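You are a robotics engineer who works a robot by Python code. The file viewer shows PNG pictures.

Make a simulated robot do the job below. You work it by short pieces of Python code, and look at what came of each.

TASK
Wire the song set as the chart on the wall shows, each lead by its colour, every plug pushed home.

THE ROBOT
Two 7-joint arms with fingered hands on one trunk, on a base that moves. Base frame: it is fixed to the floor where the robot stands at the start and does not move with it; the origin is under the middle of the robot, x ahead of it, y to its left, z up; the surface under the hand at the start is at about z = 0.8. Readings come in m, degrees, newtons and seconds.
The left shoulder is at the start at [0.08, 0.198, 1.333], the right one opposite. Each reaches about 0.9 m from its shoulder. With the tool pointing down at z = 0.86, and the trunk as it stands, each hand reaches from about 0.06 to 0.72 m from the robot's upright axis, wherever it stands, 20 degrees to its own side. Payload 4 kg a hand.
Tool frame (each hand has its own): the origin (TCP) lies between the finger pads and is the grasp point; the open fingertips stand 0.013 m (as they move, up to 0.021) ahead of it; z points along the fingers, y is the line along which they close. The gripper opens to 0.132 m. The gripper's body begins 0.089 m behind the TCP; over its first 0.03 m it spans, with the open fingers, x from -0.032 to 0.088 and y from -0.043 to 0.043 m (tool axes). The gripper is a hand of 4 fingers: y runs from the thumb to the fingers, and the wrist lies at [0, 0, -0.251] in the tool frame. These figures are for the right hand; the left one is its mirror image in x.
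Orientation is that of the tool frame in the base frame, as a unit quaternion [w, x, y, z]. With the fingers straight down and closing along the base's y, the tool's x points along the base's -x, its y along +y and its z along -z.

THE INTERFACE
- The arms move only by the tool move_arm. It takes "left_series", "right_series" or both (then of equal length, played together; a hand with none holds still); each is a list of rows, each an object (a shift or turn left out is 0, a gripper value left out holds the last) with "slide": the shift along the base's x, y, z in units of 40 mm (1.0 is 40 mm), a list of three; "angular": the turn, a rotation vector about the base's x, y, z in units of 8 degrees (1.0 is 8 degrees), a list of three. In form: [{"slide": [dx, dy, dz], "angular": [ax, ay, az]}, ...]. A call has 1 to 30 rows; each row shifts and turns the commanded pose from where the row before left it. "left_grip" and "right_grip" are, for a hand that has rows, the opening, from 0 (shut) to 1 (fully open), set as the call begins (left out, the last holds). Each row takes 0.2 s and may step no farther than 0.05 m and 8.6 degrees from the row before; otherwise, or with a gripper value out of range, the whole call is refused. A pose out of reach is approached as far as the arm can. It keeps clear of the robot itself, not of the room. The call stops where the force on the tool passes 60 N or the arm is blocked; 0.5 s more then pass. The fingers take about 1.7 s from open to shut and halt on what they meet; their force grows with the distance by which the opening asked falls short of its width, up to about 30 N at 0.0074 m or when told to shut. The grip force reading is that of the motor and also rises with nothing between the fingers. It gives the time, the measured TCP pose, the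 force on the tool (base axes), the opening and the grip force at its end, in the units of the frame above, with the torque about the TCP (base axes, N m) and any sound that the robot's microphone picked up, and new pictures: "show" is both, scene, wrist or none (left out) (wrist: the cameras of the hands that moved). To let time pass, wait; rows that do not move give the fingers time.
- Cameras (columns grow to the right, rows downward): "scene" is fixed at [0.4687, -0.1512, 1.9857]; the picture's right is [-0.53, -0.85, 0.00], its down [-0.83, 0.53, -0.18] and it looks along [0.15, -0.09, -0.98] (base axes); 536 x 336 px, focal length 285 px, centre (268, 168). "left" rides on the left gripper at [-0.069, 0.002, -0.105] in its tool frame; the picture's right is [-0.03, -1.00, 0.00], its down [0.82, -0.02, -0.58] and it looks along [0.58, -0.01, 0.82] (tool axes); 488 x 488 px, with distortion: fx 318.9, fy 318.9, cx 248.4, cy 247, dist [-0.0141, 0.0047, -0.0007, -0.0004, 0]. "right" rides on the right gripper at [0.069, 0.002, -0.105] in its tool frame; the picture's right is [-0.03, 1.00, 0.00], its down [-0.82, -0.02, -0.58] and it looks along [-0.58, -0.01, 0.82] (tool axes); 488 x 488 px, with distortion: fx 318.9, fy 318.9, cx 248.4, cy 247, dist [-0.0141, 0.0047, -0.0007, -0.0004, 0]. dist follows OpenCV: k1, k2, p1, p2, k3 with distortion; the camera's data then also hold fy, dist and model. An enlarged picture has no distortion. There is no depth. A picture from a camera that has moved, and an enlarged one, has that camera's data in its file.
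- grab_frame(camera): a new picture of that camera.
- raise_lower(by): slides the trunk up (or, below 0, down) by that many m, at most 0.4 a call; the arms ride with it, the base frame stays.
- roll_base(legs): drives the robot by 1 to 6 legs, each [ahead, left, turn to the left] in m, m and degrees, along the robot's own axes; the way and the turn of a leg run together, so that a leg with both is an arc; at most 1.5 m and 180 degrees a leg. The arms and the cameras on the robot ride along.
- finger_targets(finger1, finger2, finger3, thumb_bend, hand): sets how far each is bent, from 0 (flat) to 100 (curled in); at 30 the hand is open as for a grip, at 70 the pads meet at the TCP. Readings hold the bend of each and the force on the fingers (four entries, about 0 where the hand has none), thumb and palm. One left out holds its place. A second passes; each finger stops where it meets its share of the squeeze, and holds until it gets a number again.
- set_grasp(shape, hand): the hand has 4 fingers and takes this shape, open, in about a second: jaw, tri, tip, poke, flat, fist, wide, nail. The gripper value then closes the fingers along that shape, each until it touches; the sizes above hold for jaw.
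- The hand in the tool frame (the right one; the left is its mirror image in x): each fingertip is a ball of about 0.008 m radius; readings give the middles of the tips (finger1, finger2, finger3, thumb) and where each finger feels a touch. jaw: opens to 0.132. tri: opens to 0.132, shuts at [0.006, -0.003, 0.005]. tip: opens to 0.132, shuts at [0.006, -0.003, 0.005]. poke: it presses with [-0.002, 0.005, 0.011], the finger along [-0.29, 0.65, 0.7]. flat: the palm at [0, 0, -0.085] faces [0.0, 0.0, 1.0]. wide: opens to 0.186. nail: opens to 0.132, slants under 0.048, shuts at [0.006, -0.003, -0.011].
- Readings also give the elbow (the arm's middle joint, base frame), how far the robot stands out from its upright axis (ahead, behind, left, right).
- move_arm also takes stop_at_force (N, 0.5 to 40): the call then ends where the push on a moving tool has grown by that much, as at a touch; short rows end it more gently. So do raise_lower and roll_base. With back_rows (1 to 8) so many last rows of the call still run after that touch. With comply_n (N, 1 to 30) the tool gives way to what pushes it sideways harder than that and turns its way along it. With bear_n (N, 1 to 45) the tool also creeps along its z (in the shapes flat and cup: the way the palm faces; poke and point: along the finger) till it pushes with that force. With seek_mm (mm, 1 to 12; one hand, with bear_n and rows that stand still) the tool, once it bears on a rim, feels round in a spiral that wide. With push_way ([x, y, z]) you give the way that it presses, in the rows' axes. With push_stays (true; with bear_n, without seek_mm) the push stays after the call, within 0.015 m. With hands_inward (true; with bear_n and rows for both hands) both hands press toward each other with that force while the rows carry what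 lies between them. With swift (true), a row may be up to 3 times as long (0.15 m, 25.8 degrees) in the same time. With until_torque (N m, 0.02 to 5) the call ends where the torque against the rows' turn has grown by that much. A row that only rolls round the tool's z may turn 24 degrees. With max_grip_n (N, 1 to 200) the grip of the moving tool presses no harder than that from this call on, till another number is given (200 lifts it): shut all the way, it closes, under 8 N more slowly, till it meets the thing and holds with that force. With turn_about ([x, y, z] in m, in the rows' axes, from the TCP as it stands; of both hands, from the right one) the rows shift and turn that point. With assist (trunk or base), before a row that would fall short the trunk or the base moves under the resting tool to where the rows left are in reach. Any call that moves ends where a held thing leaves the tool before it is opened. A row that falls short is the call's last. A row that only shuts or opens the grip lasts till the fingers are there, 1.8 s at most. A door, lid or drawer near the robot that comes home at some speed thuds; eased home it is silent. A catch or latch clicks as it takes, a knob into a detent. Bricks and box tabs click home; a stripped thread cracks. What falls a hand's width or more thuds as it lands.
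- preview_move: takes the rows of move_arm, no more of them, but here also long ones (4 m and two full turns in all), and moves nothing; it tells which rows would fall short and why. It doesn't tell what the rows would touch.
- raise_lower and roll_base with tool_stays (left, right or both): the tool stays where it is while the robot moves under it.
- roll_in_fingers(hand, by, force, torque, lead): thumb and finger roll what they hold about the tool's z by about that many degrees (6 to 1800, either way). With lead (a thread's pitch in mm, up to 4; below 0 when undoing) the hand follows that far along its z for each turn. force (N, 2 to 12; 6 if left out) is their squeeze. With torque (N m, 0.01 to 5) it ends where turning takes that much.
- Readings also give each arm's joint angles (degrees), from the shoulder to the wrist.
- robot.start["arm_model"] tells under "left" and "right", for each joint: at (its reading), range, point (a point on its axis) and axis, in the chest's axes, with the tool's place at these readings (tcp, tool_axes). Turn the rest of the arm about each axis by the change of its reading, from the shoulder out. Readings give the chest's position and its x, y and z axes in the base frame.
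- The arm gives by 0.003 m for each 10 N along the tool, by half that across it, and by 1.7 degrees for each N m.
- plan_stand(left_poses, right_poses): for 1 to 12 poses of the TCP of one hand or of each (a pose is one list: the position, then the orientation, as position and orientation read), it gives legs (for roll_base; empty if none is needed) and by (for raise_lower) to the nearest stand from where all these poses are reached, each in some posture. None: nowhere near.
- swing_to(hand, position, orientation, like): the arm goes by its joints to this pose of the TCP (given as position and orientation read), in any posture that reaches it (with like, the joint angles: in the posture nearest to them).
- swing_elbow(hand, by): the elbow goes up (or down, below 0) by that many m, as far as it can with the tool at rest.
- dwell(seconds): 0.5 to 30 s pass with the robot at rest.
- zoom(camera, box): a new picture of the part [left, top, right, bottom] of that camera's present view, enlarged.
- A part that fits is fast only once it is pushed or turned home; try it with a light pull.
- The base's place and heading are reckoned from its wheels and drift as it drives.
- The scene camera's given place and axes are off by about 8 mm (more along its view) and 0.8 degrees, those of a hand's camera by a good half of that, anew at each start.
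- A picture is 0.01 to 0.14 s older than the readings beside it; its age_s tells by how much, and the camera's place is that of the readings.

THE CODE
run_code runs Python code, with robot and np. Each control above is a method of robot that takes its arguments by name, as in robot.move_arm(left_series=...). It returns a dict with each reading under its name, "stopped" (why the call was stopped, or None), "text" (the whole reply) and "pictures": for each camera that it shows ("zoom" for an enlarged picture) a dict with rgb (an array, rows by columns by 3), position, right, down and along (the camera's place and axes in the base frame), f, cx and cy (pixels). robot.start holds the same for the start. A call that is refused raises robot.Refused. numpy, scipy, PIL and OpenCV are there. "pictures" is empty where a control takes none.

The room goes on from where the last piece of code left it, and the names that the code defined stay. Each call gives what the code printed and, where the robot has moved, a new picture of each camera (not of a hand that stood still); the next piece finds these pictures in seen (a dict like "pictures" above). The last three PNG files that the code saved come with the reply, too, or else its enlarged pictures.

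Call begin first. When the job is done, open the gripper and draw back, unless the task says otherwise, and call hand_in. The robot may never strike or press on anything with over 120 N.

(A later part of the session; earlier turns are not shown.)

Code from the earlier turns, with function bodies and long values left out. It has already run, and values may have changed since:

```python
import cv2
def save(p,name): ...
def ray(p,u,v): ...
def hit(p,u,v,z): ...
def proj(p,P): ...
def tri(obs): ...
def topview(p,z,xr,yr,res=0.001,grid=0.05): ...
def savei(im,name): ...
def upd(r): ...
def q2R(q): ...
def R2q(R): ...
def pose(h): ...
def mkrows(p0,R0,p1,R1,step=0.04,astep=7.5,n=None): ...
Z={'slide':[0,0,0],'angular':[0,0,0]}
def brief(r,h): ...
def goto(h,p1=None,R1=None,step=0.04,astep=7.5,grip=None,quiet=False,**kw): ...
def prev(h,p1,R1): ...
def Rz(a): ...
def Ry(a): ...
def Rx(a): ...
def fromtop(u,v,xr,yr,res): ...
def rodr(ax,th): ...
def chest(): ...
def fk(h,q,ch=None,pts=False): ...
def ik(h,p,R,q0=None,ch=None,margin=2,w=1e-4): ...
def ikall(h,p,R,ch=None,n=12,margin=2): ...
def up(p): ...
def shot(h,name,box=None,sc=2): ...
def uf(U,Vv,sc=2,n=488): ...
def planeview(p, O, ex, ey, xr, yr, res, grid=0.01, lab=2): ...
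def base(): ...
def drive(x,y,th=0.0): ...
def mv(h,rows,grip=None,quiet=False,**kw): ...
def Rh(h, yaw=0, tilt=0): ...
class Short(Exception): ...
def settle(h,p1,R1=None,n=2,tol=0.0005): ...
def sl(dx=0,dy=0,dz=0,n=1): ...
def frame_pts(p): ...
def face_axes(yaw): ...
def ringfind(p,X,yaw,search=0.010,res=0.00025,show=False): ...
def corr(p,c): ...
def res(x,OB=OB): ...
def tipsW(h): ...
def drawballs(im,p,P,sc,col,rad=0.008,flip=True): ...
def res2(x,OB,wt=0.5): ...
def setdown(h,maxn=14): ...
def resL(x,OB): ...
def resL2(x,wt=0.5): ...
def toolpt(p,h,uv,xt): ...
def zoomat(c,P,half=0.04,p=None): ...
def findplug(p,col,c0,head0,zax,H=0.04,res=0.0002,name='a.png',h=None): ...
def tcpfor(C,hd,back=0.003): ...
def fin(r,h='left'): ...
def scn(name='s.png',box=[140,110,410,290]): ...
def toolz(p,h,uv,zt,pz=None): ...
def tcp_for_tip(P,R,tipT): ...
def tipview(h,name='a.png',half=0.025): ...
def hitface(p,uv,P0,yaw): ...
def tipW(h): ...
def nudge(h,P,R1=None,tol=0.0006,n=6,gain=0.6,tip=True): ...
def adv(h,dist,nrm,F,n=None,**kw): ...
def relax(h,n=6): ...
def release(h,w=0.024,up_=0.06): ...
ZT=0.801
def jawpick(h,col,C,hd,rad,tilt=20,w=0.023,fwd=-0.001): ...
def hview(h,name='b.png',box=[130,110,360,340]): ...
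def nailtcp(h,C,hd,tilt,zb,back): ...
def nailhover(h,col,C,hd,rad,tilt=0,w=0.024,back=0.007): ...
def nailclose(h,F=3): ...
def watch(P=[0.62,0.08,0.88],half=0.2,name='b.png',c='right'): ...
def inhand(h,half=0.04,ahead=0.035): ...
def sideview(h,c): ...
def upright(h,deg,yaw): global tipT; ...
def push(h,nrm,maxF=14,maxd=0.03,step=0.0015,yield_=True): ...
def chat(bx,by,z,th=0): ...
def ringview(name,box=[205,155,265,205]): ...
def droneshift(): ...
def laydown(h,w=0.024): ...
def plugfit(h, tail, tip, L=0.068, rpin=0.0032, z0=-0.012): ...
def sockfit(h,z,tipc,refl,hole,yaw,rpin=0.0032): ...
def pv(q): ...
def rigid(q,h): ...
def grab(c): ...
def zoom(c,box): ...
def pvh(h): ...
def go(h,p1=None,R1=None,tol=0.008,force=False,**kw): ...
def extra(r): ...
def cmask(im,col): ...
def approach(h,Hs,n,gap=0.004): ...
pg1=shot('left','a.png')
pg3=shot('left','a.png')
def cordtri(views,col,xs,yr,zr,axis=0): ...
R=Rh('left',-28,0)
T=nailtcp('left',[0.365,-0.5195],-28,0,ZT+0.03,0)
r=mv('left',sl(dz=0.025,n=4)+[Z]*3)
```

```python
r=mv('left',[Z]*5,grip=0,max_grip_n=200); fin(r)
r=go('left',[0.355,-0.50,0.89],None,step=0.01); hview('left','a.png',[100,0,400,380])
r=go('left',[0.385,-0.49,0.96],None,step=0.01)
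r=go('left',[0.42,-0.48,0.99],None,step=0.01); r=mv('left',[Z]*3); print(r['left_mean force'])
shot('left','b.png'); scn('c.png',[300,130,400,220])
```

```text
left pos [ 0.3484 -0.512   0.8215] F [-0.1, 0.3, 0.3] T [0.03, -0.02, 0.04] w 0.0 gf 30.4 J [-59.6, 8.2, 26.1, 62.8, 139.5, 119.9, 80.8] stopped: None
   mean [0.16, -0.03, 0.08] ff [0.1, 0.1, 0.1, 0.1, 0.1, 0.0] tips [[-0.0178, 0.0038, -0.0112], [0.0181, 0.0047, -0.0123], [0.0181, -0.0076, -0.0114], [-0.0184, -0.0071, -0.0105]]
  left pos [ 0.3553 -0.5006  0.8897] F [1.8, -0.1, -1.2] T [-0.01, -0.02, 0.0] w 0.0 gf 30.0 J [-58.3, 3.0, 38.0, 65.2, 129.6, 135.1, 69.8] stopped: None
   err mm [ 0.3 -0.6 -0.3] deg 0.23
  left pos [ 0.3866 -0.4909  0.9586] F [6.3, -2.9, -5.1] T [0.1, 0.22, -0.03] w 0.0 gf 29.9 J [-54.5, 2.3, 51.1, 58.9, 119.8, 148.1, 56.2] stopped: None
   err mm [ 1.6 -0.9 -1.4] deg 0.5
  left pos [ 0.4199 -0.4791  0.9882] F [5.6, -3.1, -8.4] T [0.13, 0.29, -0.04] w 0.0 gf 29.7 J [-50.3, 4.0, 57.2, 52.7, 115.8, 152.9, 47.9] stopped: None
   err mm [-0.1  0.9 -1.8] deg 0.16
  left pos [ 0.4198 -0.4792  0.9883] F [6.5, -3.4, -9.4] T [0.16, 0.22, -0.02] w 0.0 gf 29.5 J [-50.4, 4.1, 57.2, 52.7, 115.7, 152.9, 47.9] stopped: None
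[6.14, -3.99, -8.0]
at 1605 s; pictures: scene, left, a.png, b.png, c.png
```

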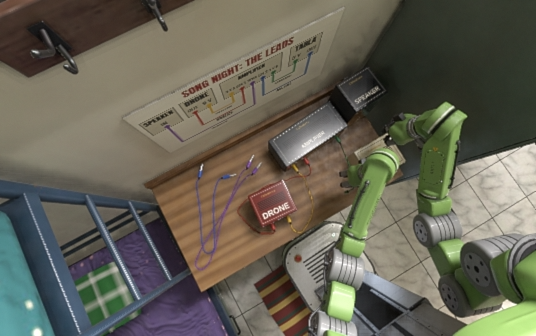

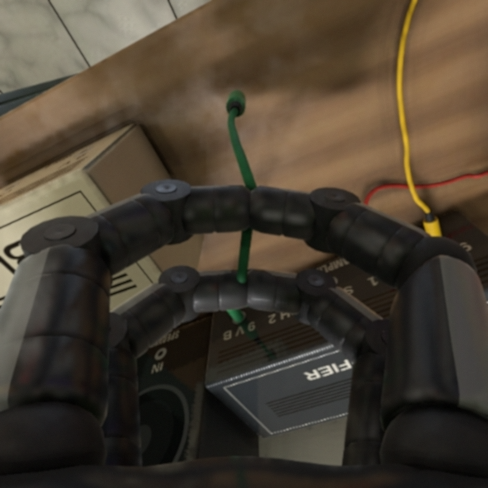

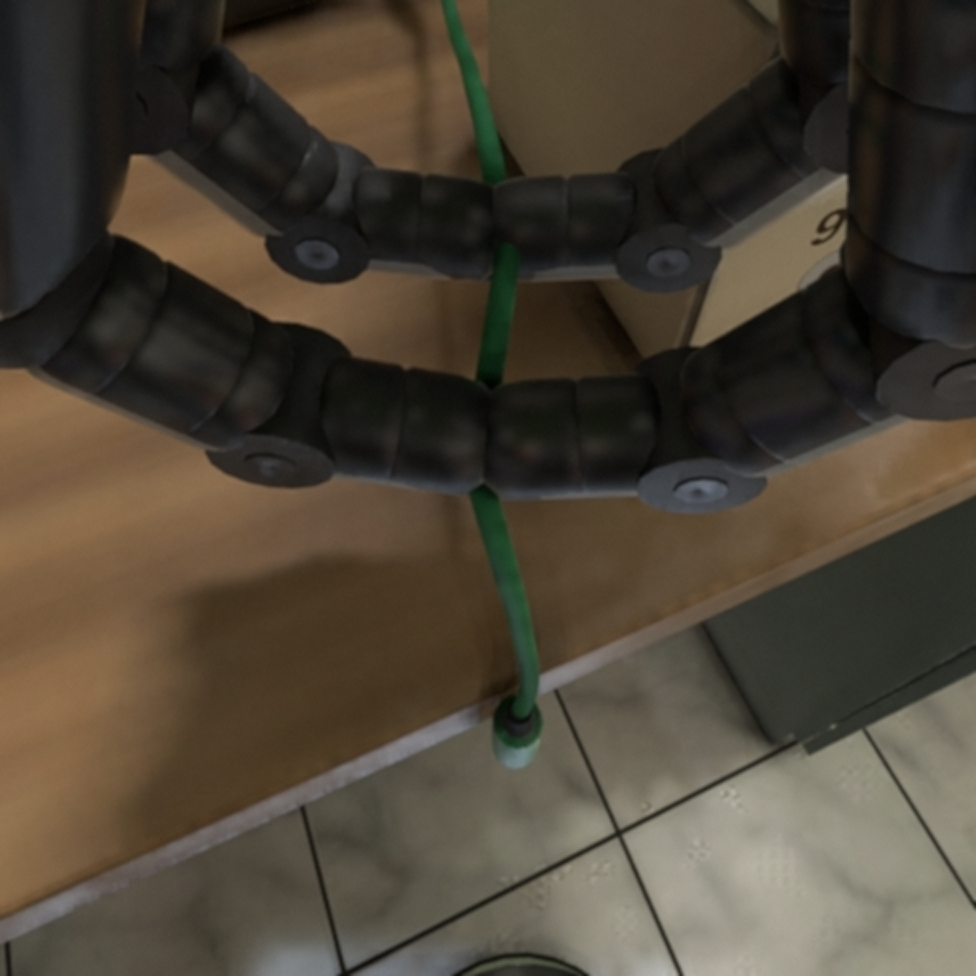

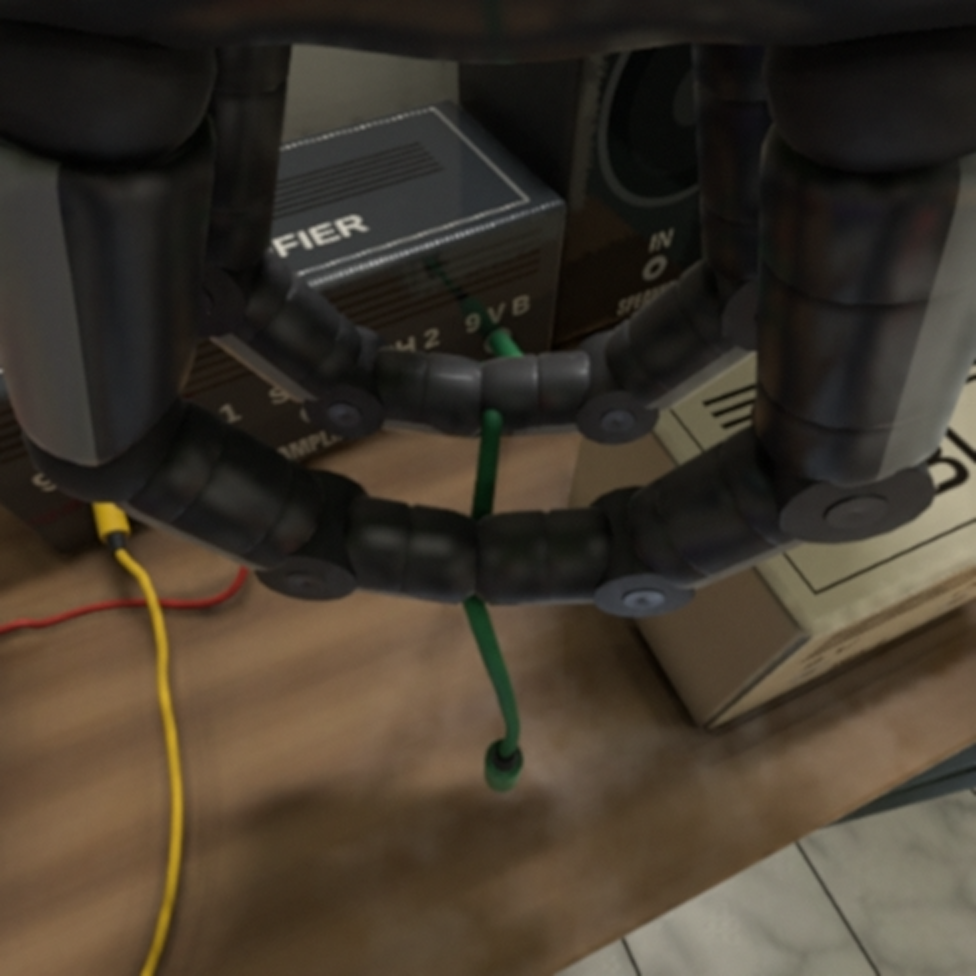

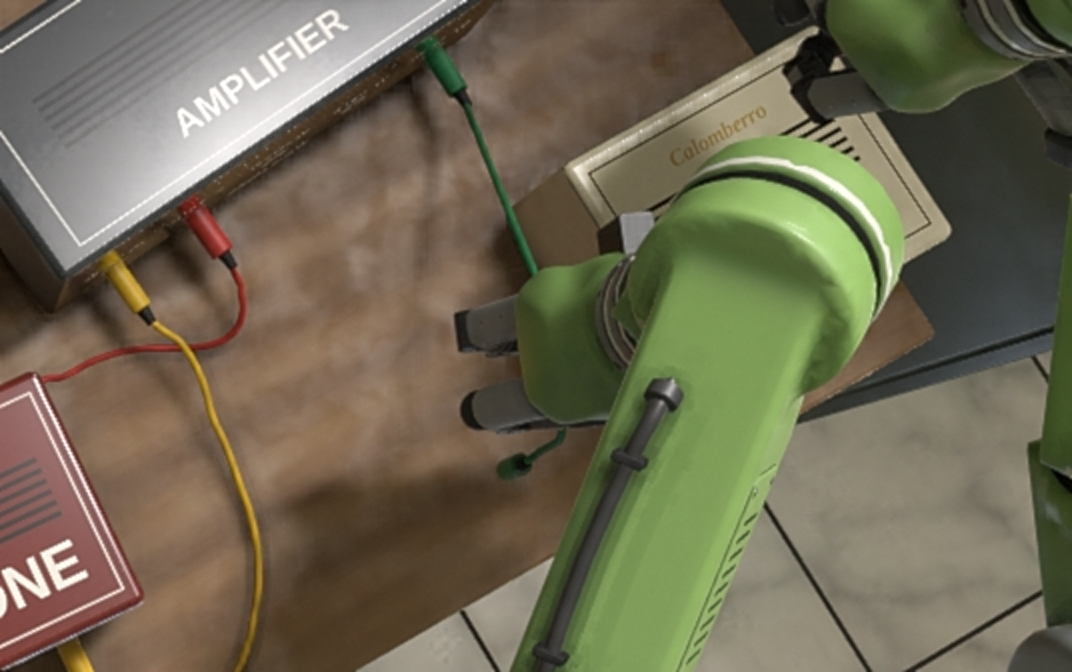

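```python
r=go('left',[0.45,-0.48,0.975],None,step=0.01); r=mv('left',[Z]*3); print(r['left_mean force'])
r=go('left',[0.465,-0.465,0.96],None,step=0.01); r=mv('left',[Z]*3); print(r['left_mean force'])
shot('left','a.png'); scn('b.png',[300,130,400,220])
watch([0.58,-0.575,0.84],0.04,'c.png','right')
```

```text
left pos [ 0.4486 -0.478   0.9783] F [-0.2, -0.5, -0.9] T [-0.05, -0.01, 0.0] w 0.0 gf 30.4 J [-47.8, 10.3, 49.7, 52.3, 120.1, 147.6, 49.8] stopped: None
   err mm [-1.4  2.   3.3] deg 0.63
  left pos [ 0.4477 -0.4789  0.9778] F [0.0, -0.2, -0.5] T [0.0, 0.0, 0.01] w 0.0 gf 30.0 J [-47.8, 10.4, 49.6, 52.3, 120.2, 147.4, 50.0] stopped: None
[-0.18, -0.1, -0.08]
  left pos [ 0.466  -0.466   0.9609] F [0.5, -0.2, -0.5] T [-0.02, -0.02, 0.02] w 0.0 gf 29.9 J [-45.2, 11.2, 45.7, 53.5, 123.4, 143.4, 50.7] stopped: None
   err mm [ 1.  -1.   0.9] deg 0.16
  left pos [ 0.4659 -0.4659  0.961 ] F [-0.3, -0.4, -1.2] T [0.0, -0.01, 0.02] w 0.0 gf 30.2 J [-45.3, 11.2, 45.8, 53.5, 123.4, 143.3, 50.7] stopped: None
[-0.04, 0.12, -0.48]
at 1610 s; pictures: scene, left, a.png, b.png, c.png
```

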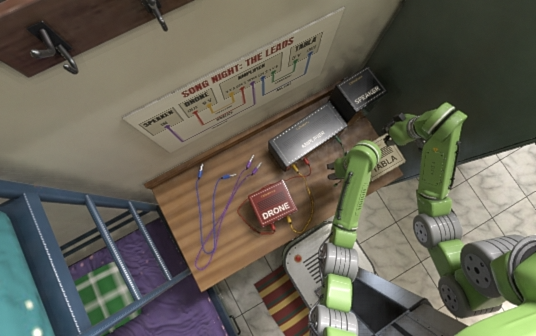

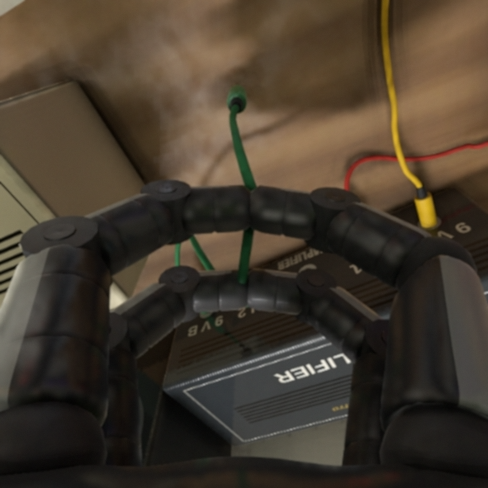

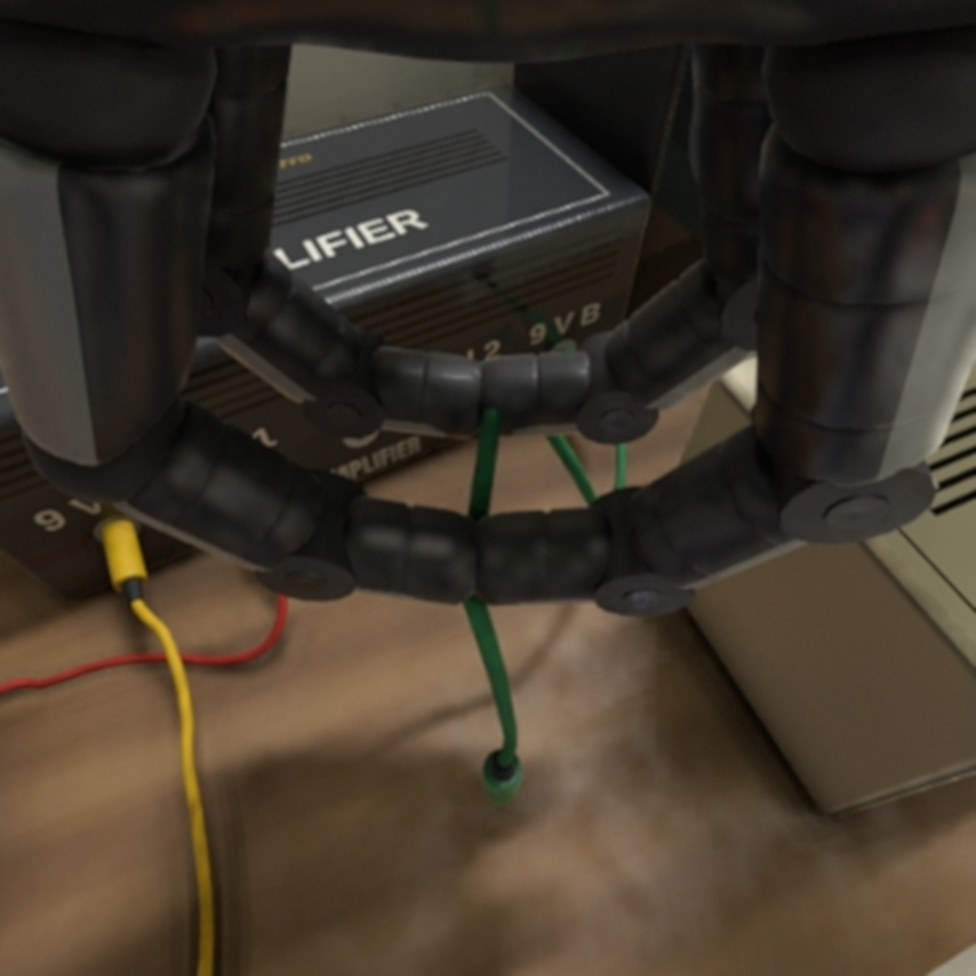

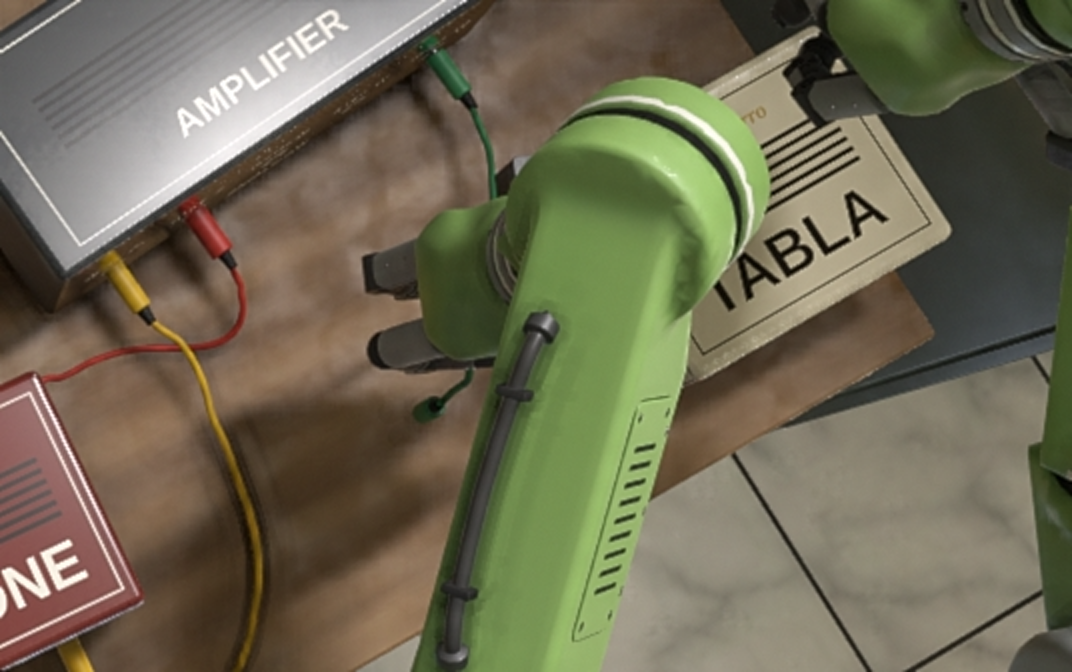

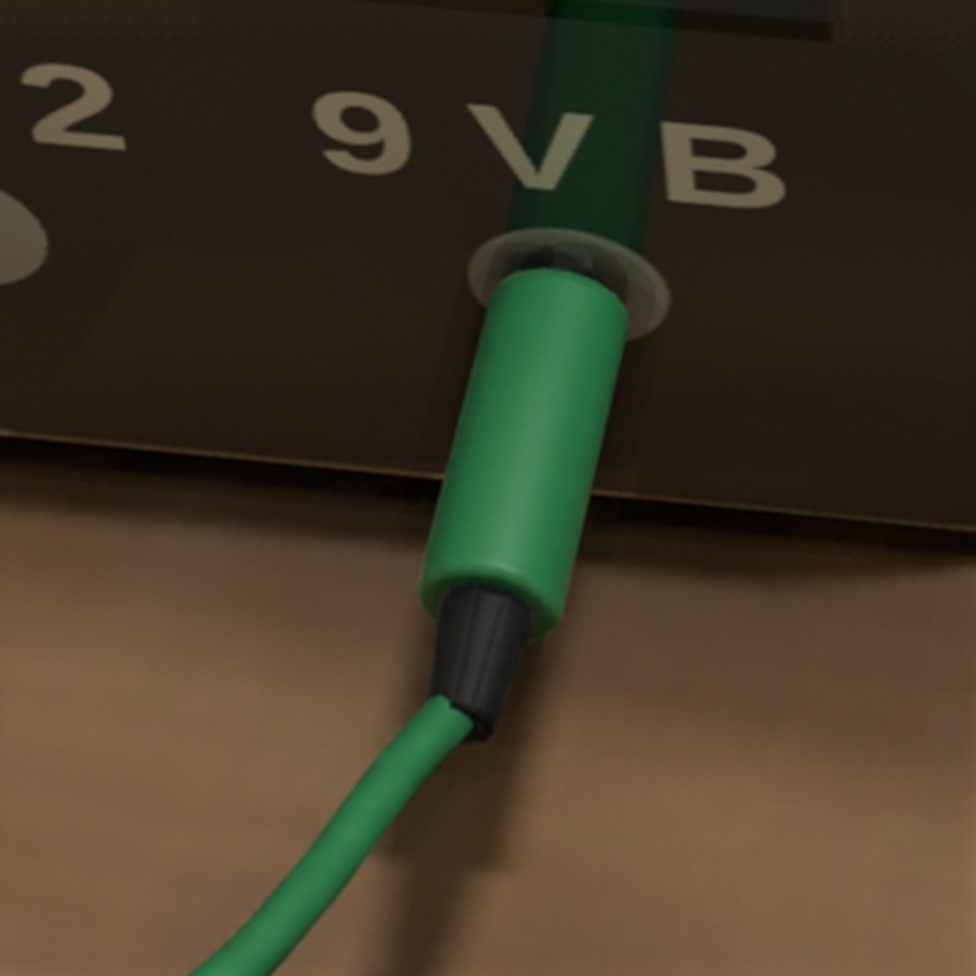

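```python
r=go('left',[0.467,-0.465,0.935],None,step=0.006,quiet=True)
r=go('left',[0.49,-0.465,0.90],None,step=0.008,quiet=True); shot('left','a.png')
r=go('left',[0.515,-0.475,0.86],None,step=0.008); r=mv('left',[Z]*3); print(r['left_mean force'])
shot('left','b.png'); scn('c.png',[300,130,400,220])
```

```text
left pos [ 0.5146 -0.4744  0.8603] F [-0.6, 1.0, 0.0] T [0.0, 0.0, 0.04] w 0.0 gf 30.1 J [-42.1, 27.2, 20.4, 45.7, 142.1, 114.2, 66.4] stopped: None
   err mm [-0.4  0.6  0.3] deg 0.0
  left pos [ 0.5146 -0.4749  0.8607] F [0.8, -0.7, -0.4] T [0.0, -0.01, 0.01] w 0.0 gf 29.4 J [-42.2, 27.2, 20.4, 45.7, 142.2, 114.1, 66.5] stopped: None
[0.11, -0.32, 0.29]
at 1618 s; pictures: scene, left, a.png, b.png, c.png
```

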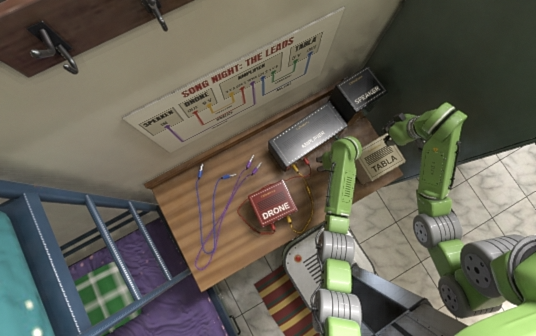

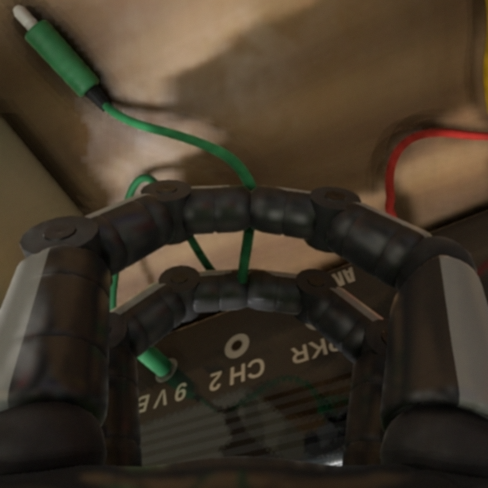

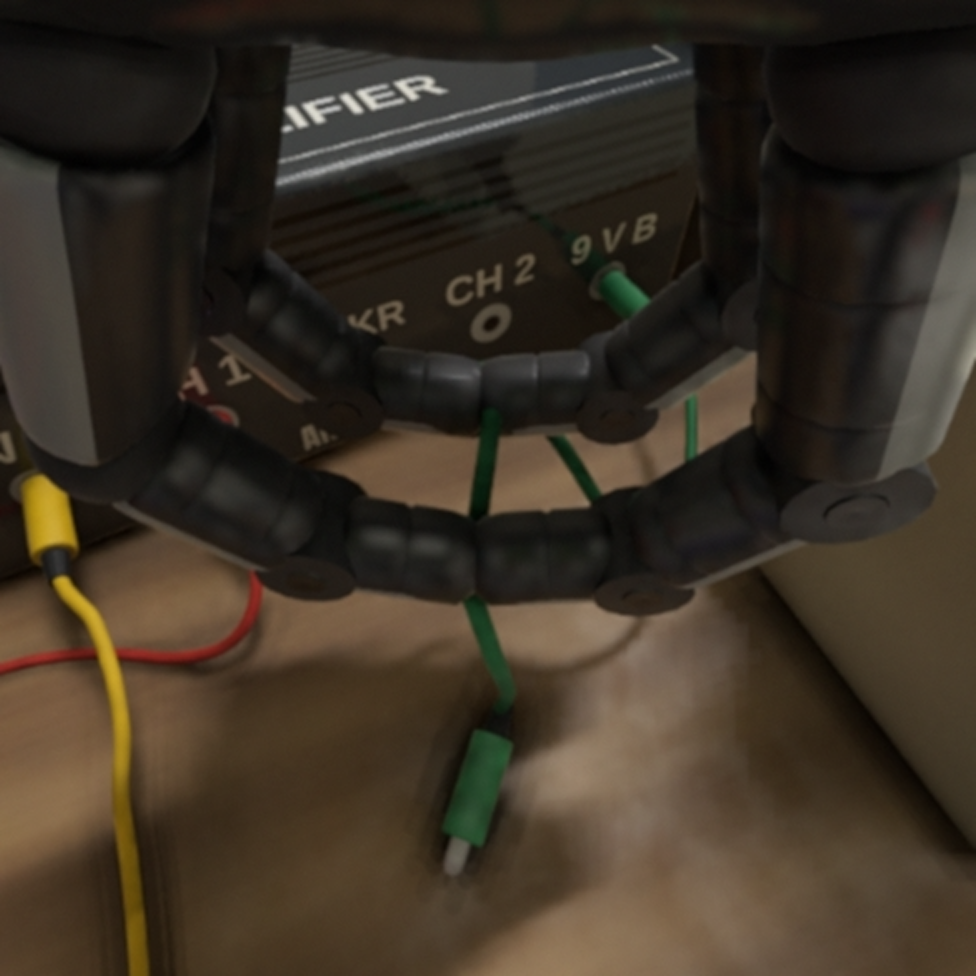

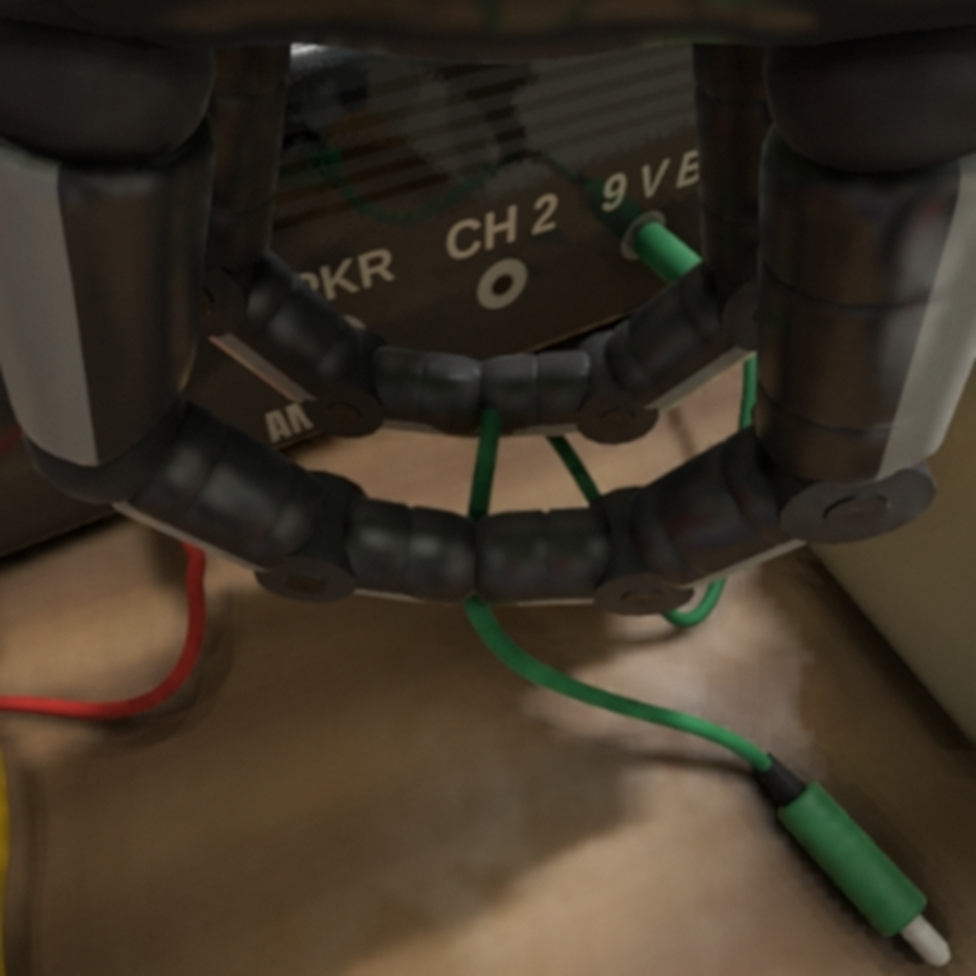

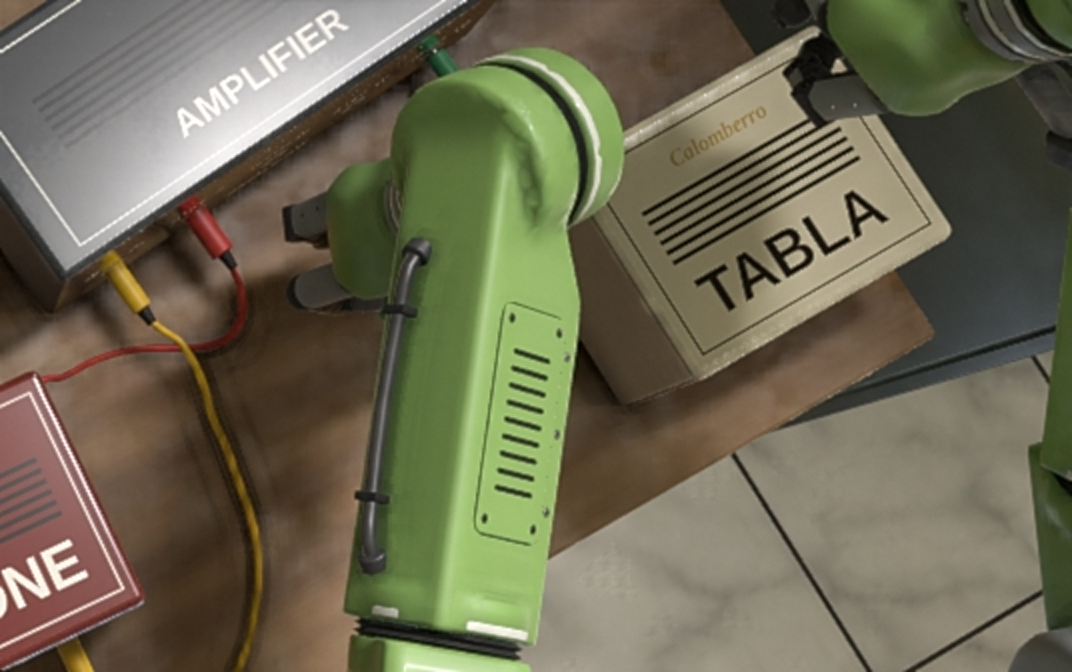

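```python
r=go('left',[0.515,-0.45,0.86],None,step=0.008,quiet=True)
r=mv('left',[Z]*6,grip=0.022/0.132); fin(r)
r=mv('left',sl(dz=0.07,n=7)+[Z]*2); print(r['left_ft_force'])
go('left',[0.43,-0.44,1.0],Rh('left',-28,0),tol=0.02,grip=1)
mv('left',[Z]*5,quiet=True)
p=shot('left','a.png'); savei(topview(p,0.806,(0.34,0.62),(-0.62,-0.32),0.0003,0.02),'b.png')
```

```text
left pos [ 0.5132 -0.4489  0.8603] F [-0.3, 0.1, -0.8] T [0.02, 0.03, -0.01] w 0.0227 gf 0.0 J [-40.1, 22.0, 23.7, 49.6, 140.6, 117.0, 62.8] stopped: None
   mean [0.01, 0.15, -0.17] ff [0.0, 0.0, 0.1, 0.0, 0.1, 0.0] tips [[-0.0175, 0.0187, -0.0109], [0.0176, 0.0183, -0.0114], [0.0173, -0.019, -0.011], [-0.0179, -0.019, -0.0101]]
  left pos [ 0.5161 -0.4501  0.9306] F [0.1, -0.5, 0.0] T [0.01, 0.01, 0.0] w 0.0227 gf 0.1 J [-40.2, 19.3, 34.2, 51.4, 131.2, 132.4, 53.4] stopped: None
[0.1, -0.5, 0.0]
  left pos [ 0.4289 -0.4386  1.    ] F [-0.6, -1.3, -0.1] T [-0.01, 0.0, 0.0] w 0.1025 gf 0.1 J [-46.0, -2.2, 60.2, 57.9, 113.9, 155.3, 41.3] stopped: None
   err mm [-1.1  1.4  0. ] deg 0.43
at 1627 s; pictures: scene, left, a.png, b.png
```

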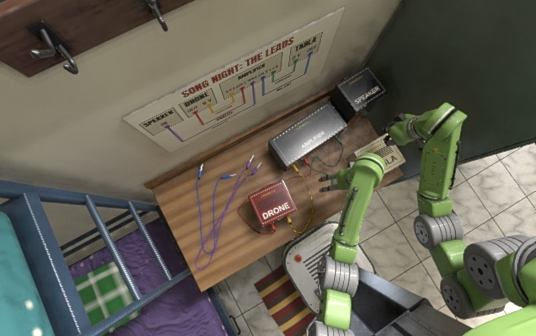

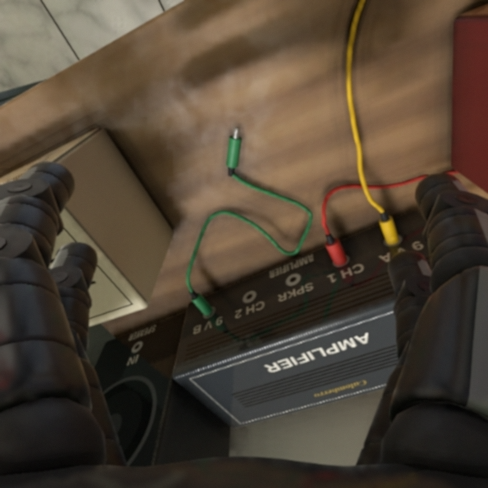

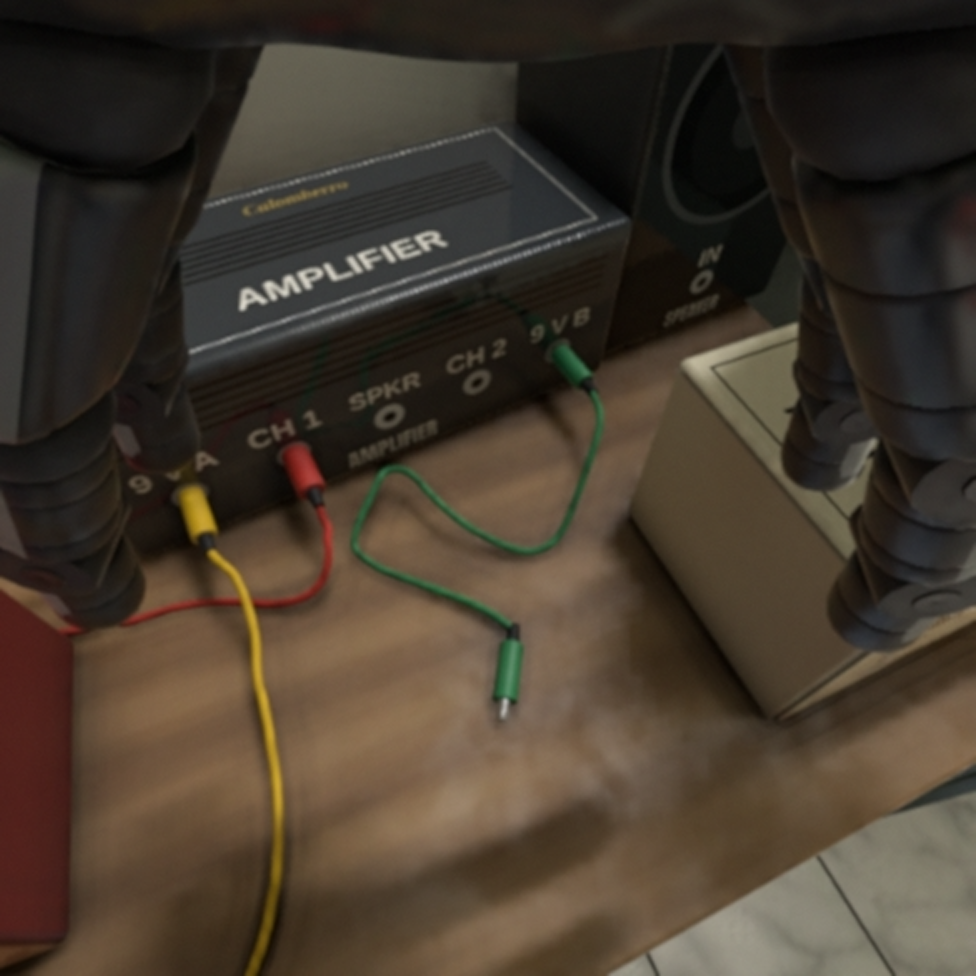

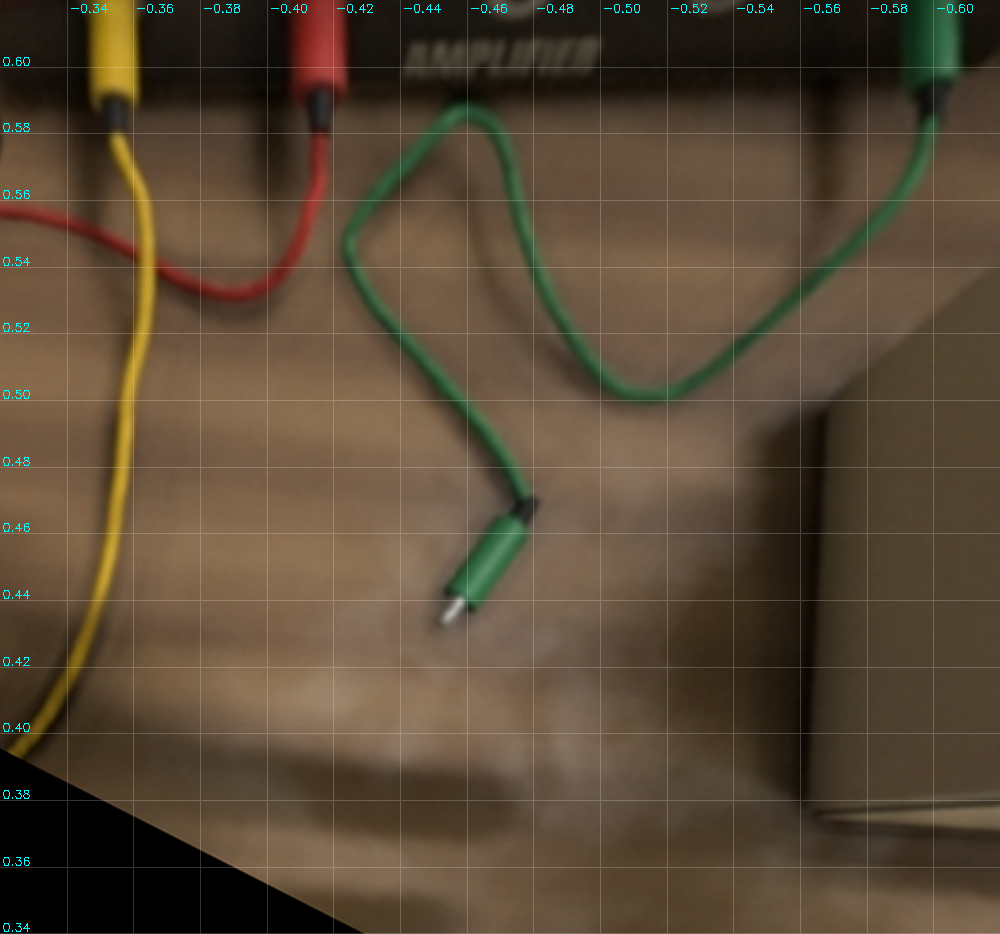

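```python
go('left',[0.50,-0.20,1.08],Rh('left',-30,10),tol=0.02,quiet=True)
upd(robot.set_grasp(shape='nail',hand='right'))
for b in [(-0.06,-0.48,1.375,-20),(-0.08,-0.48,1.375,-15),(-0.10,-0.46,1.375,-20)]:
    ch=chat(*b); print(b)
    for h,T,R in [('right',[0.31,-0.60,0.828],Rh('right',-4,3)),('right',[0.345,-0.60,0.828],Rh('right',-4,3)),('right',[0.295,-0.68,0.828],Rh('right',-4,6)),('left',[0.455,-0.635,0.93],Rh('left',-80,15))]:
        q,e,a=ik(h,np.array(T),R,ch=ch); print('  ',h,T,round(e*1000,1),round(a,1),q.round(0).tolist())
go('right',[0.49,-0.50,1.0],Rh('right',60,0),tol=0.02,grip=0.022/0.132,quiet=True)
go('right',[0.475,-0.48,0.96],Rh('right',145,0),tol=0.02)
C,hd=nailhover('right','green',np.array([0.451,-0.466,0.807]),145,0.0058,0,0.022,0.006)
```

```text
(-0.06, -0.48, 1.375, -20)
   right [0.31, -0.6, 0.828] 0.0 0.0 [-35.0, -19.0, 44.0, 71.0, 141.0, 115.0, 71.0]
   right [0.345, -0.6, 0.828] 0.0 0.0 [-33.0, -16.0, 52.0, 56.0, 144.0, 109.0, 72.0]
   right [0.295, -0.68, 0.828] 0.0 0.0 [-22.0, -25.0, 42.0, 81.0, 143.0, 112.0, 59.0]
   left [0.455, -0.635, 0.93] 0.0 0.0 [-15.0, -5.0, 52.0, 59.0, 151.0, 118.0, 8.0]
(-0.08, -0.48, 1.375, -15)
   right [0.31, -0.6, 0.828] 0.0 0.0 [-29.0, -20.0, 47.0, 69.0, 142.0, 114.0, 71.0]
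   right [0.345, -0.6, 0.828] 0.0 0.0 [-28.0, -12.0, 45.0, 62.0, 142.0, 112.0, 70.0]
   right [0.295, -0.68, 0.828] 0.0 0.0 [-17.0, -27.0, 46.0, 78.0, 144.0, 110.0, 60.0]
   left [0.455, -0.635, 0.93] 0.0 0.0 [-19.0, 5.0, 46.0, 53.0, 152.0, 115.0, 8.0]
(-0.1, -0.46, 1.375, -20)
   right [0.31, -0.6, 0.828] 0.0 0.0 [-30.0, -12.0, 44.0, 63.0, 142.0, 112.0, 68.0]
   right [0.345, -0.6, 0.828] 0.0 0.0 [-30.0, -4.0, 41.0, 56.0, 144.0, 110.0, 68.0]
   right [0.295, -0.68, 0.828] 0.0 0.0 [-19.0, -21.0, 48.0, 68.0, 145.0, 109.0, 58.0]
   left [0.455, -0.635, 0.93] 0.0 0.0 [-14.0, 6.0, 48.0, 48.0, 154.0, 113.0, 9.0]
  right pos [ 0.4757 -0.4789  0.9605] F [-0.1, -0.1, 0.3] T [0.01, 0.0, -0.01] w 0.0218 gf 0.1 J [-5.4, -36.5, 86.5, 53.8, 132.7, 130.2, -96.7] stopped: None
   err mm [0.7 1.1 0.5] deg 0.4
plug centre [ 0.4473 -0.4633  0.8068] heading 144.2 len 29.6 width 11.2
  nudged [ 0.4663 -0.4773  0.8142] err [-0.5  0.   0.2] ang 0.4 n 1 F [1.2, 0.8, 0.3]
at 1641 s; pictures: scene, right, left, a.png, b.png
```

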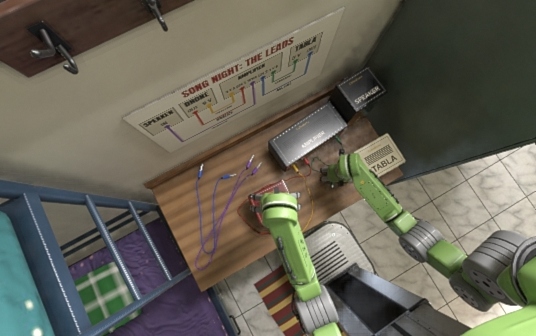

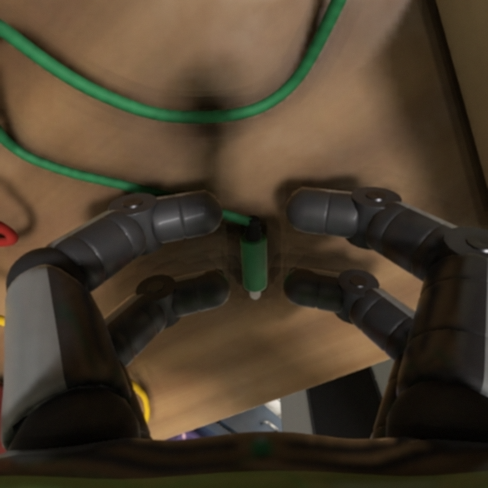

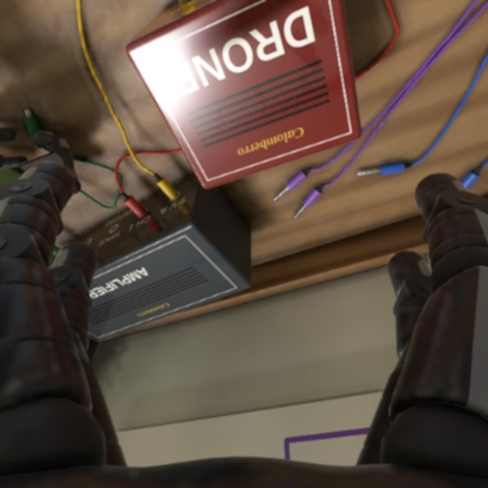

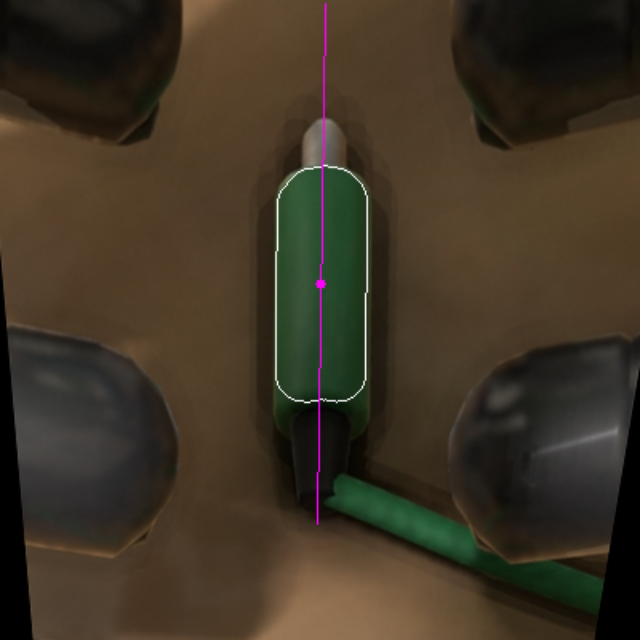

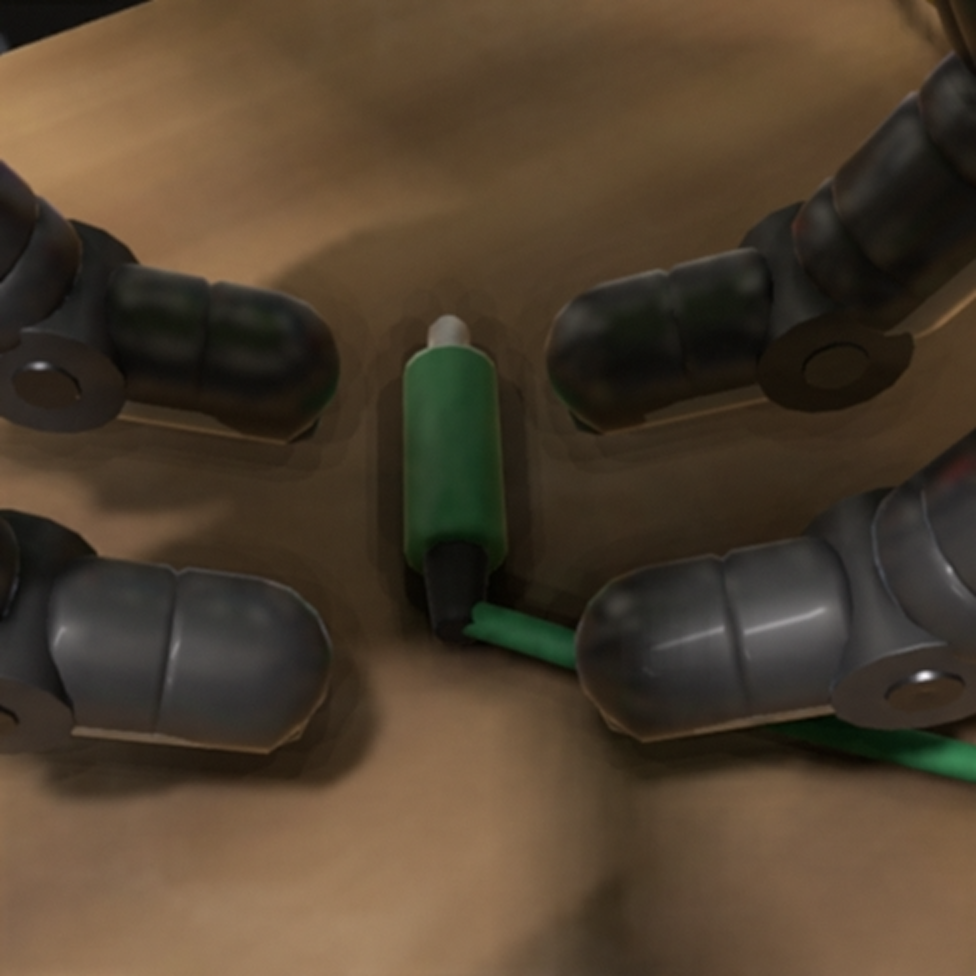

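```python
nailclose('right',3)
z=inhand('right')
```

```text
!! stopped in row 10 (right hand): the force on the tool changed by as much as was asked; the commanded pose now lies on the row's line, as far along as the tool got
  right pos [ 0.466  -0.4765  0.7967] F [0.8, -0.8, 4.4] T [0.05, -0.1, -0.01] w 0.0226 gf 0.0 J [-5.7, -26.1, 57.2, 56.3, 146.8, 105.4, -81.9] stopped: None
   mean [0.49, -0.11, 1.73] ff [0.0, 0.0, 0.0, 0.0, 0.0, 0.1] tips [[0.0177, 0.0188, -0.0105], [-0.0172, 0.0181, -0.0111], [-0.0182, -0.0185, -0.0112], [0.0182, -0.0191, -0.0114]]
   mean [-0.22, 0.13, 3.52] ff [0.1, 3.5, 3.3, 0.1, 0.1, 0.1] tips [[0.0185, 0.0046, -0.0099], [-0.0182, 0.0118, -0.0112], [-0.0179, -0.0108, -0.0108], [0.0182, -0.0065, -0.0102]]
  right pos [ 0.466  -0.4782  0.7967] F [-0.6, -0.5, 2.6] T [-0.03, -0.02, 0.0] w 0.0001 gf 29.7 J [-5.7, -26.2, 57.2, 56.4, 146.6, 105.4, -81.9] stopped: None
   mean [-0.25, -0.74, 2.27] ff [0.0, 24.1, 24.1, 0.0, 0.1, 0.1] tips [[0.0178, 0.004, -0.0108], [-0.018, 0.0115, -0.0126], [-0.0178, -0.01, -0.0131], [0.0177, -0.0052, -0.0108]]
  right pos [ 0.4655 -0.4774  0.811 ] F [0.8, -0.8, 0.4] T [-0.05, -0.01, 0.01] w 0.0001 gf 30.6 J [-5.7, -27.6, 59.5, 57.6, 145.2, 108.4, -83.5] stopped: None
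   mean [0.36, 0.14, -0.41] ff [0.0, 24.3, 24.4, 0.0, 0.0, 0.1] tips [[0.0178, 0.004, -0.0108], [-0.018, 0.0115, -0.0126], [-0.0178, -0.01, -0.0131], [0.0177, -0.0052, -0.0108]]
at 1651 s; pictures: scene, right, a.png, b.png
```

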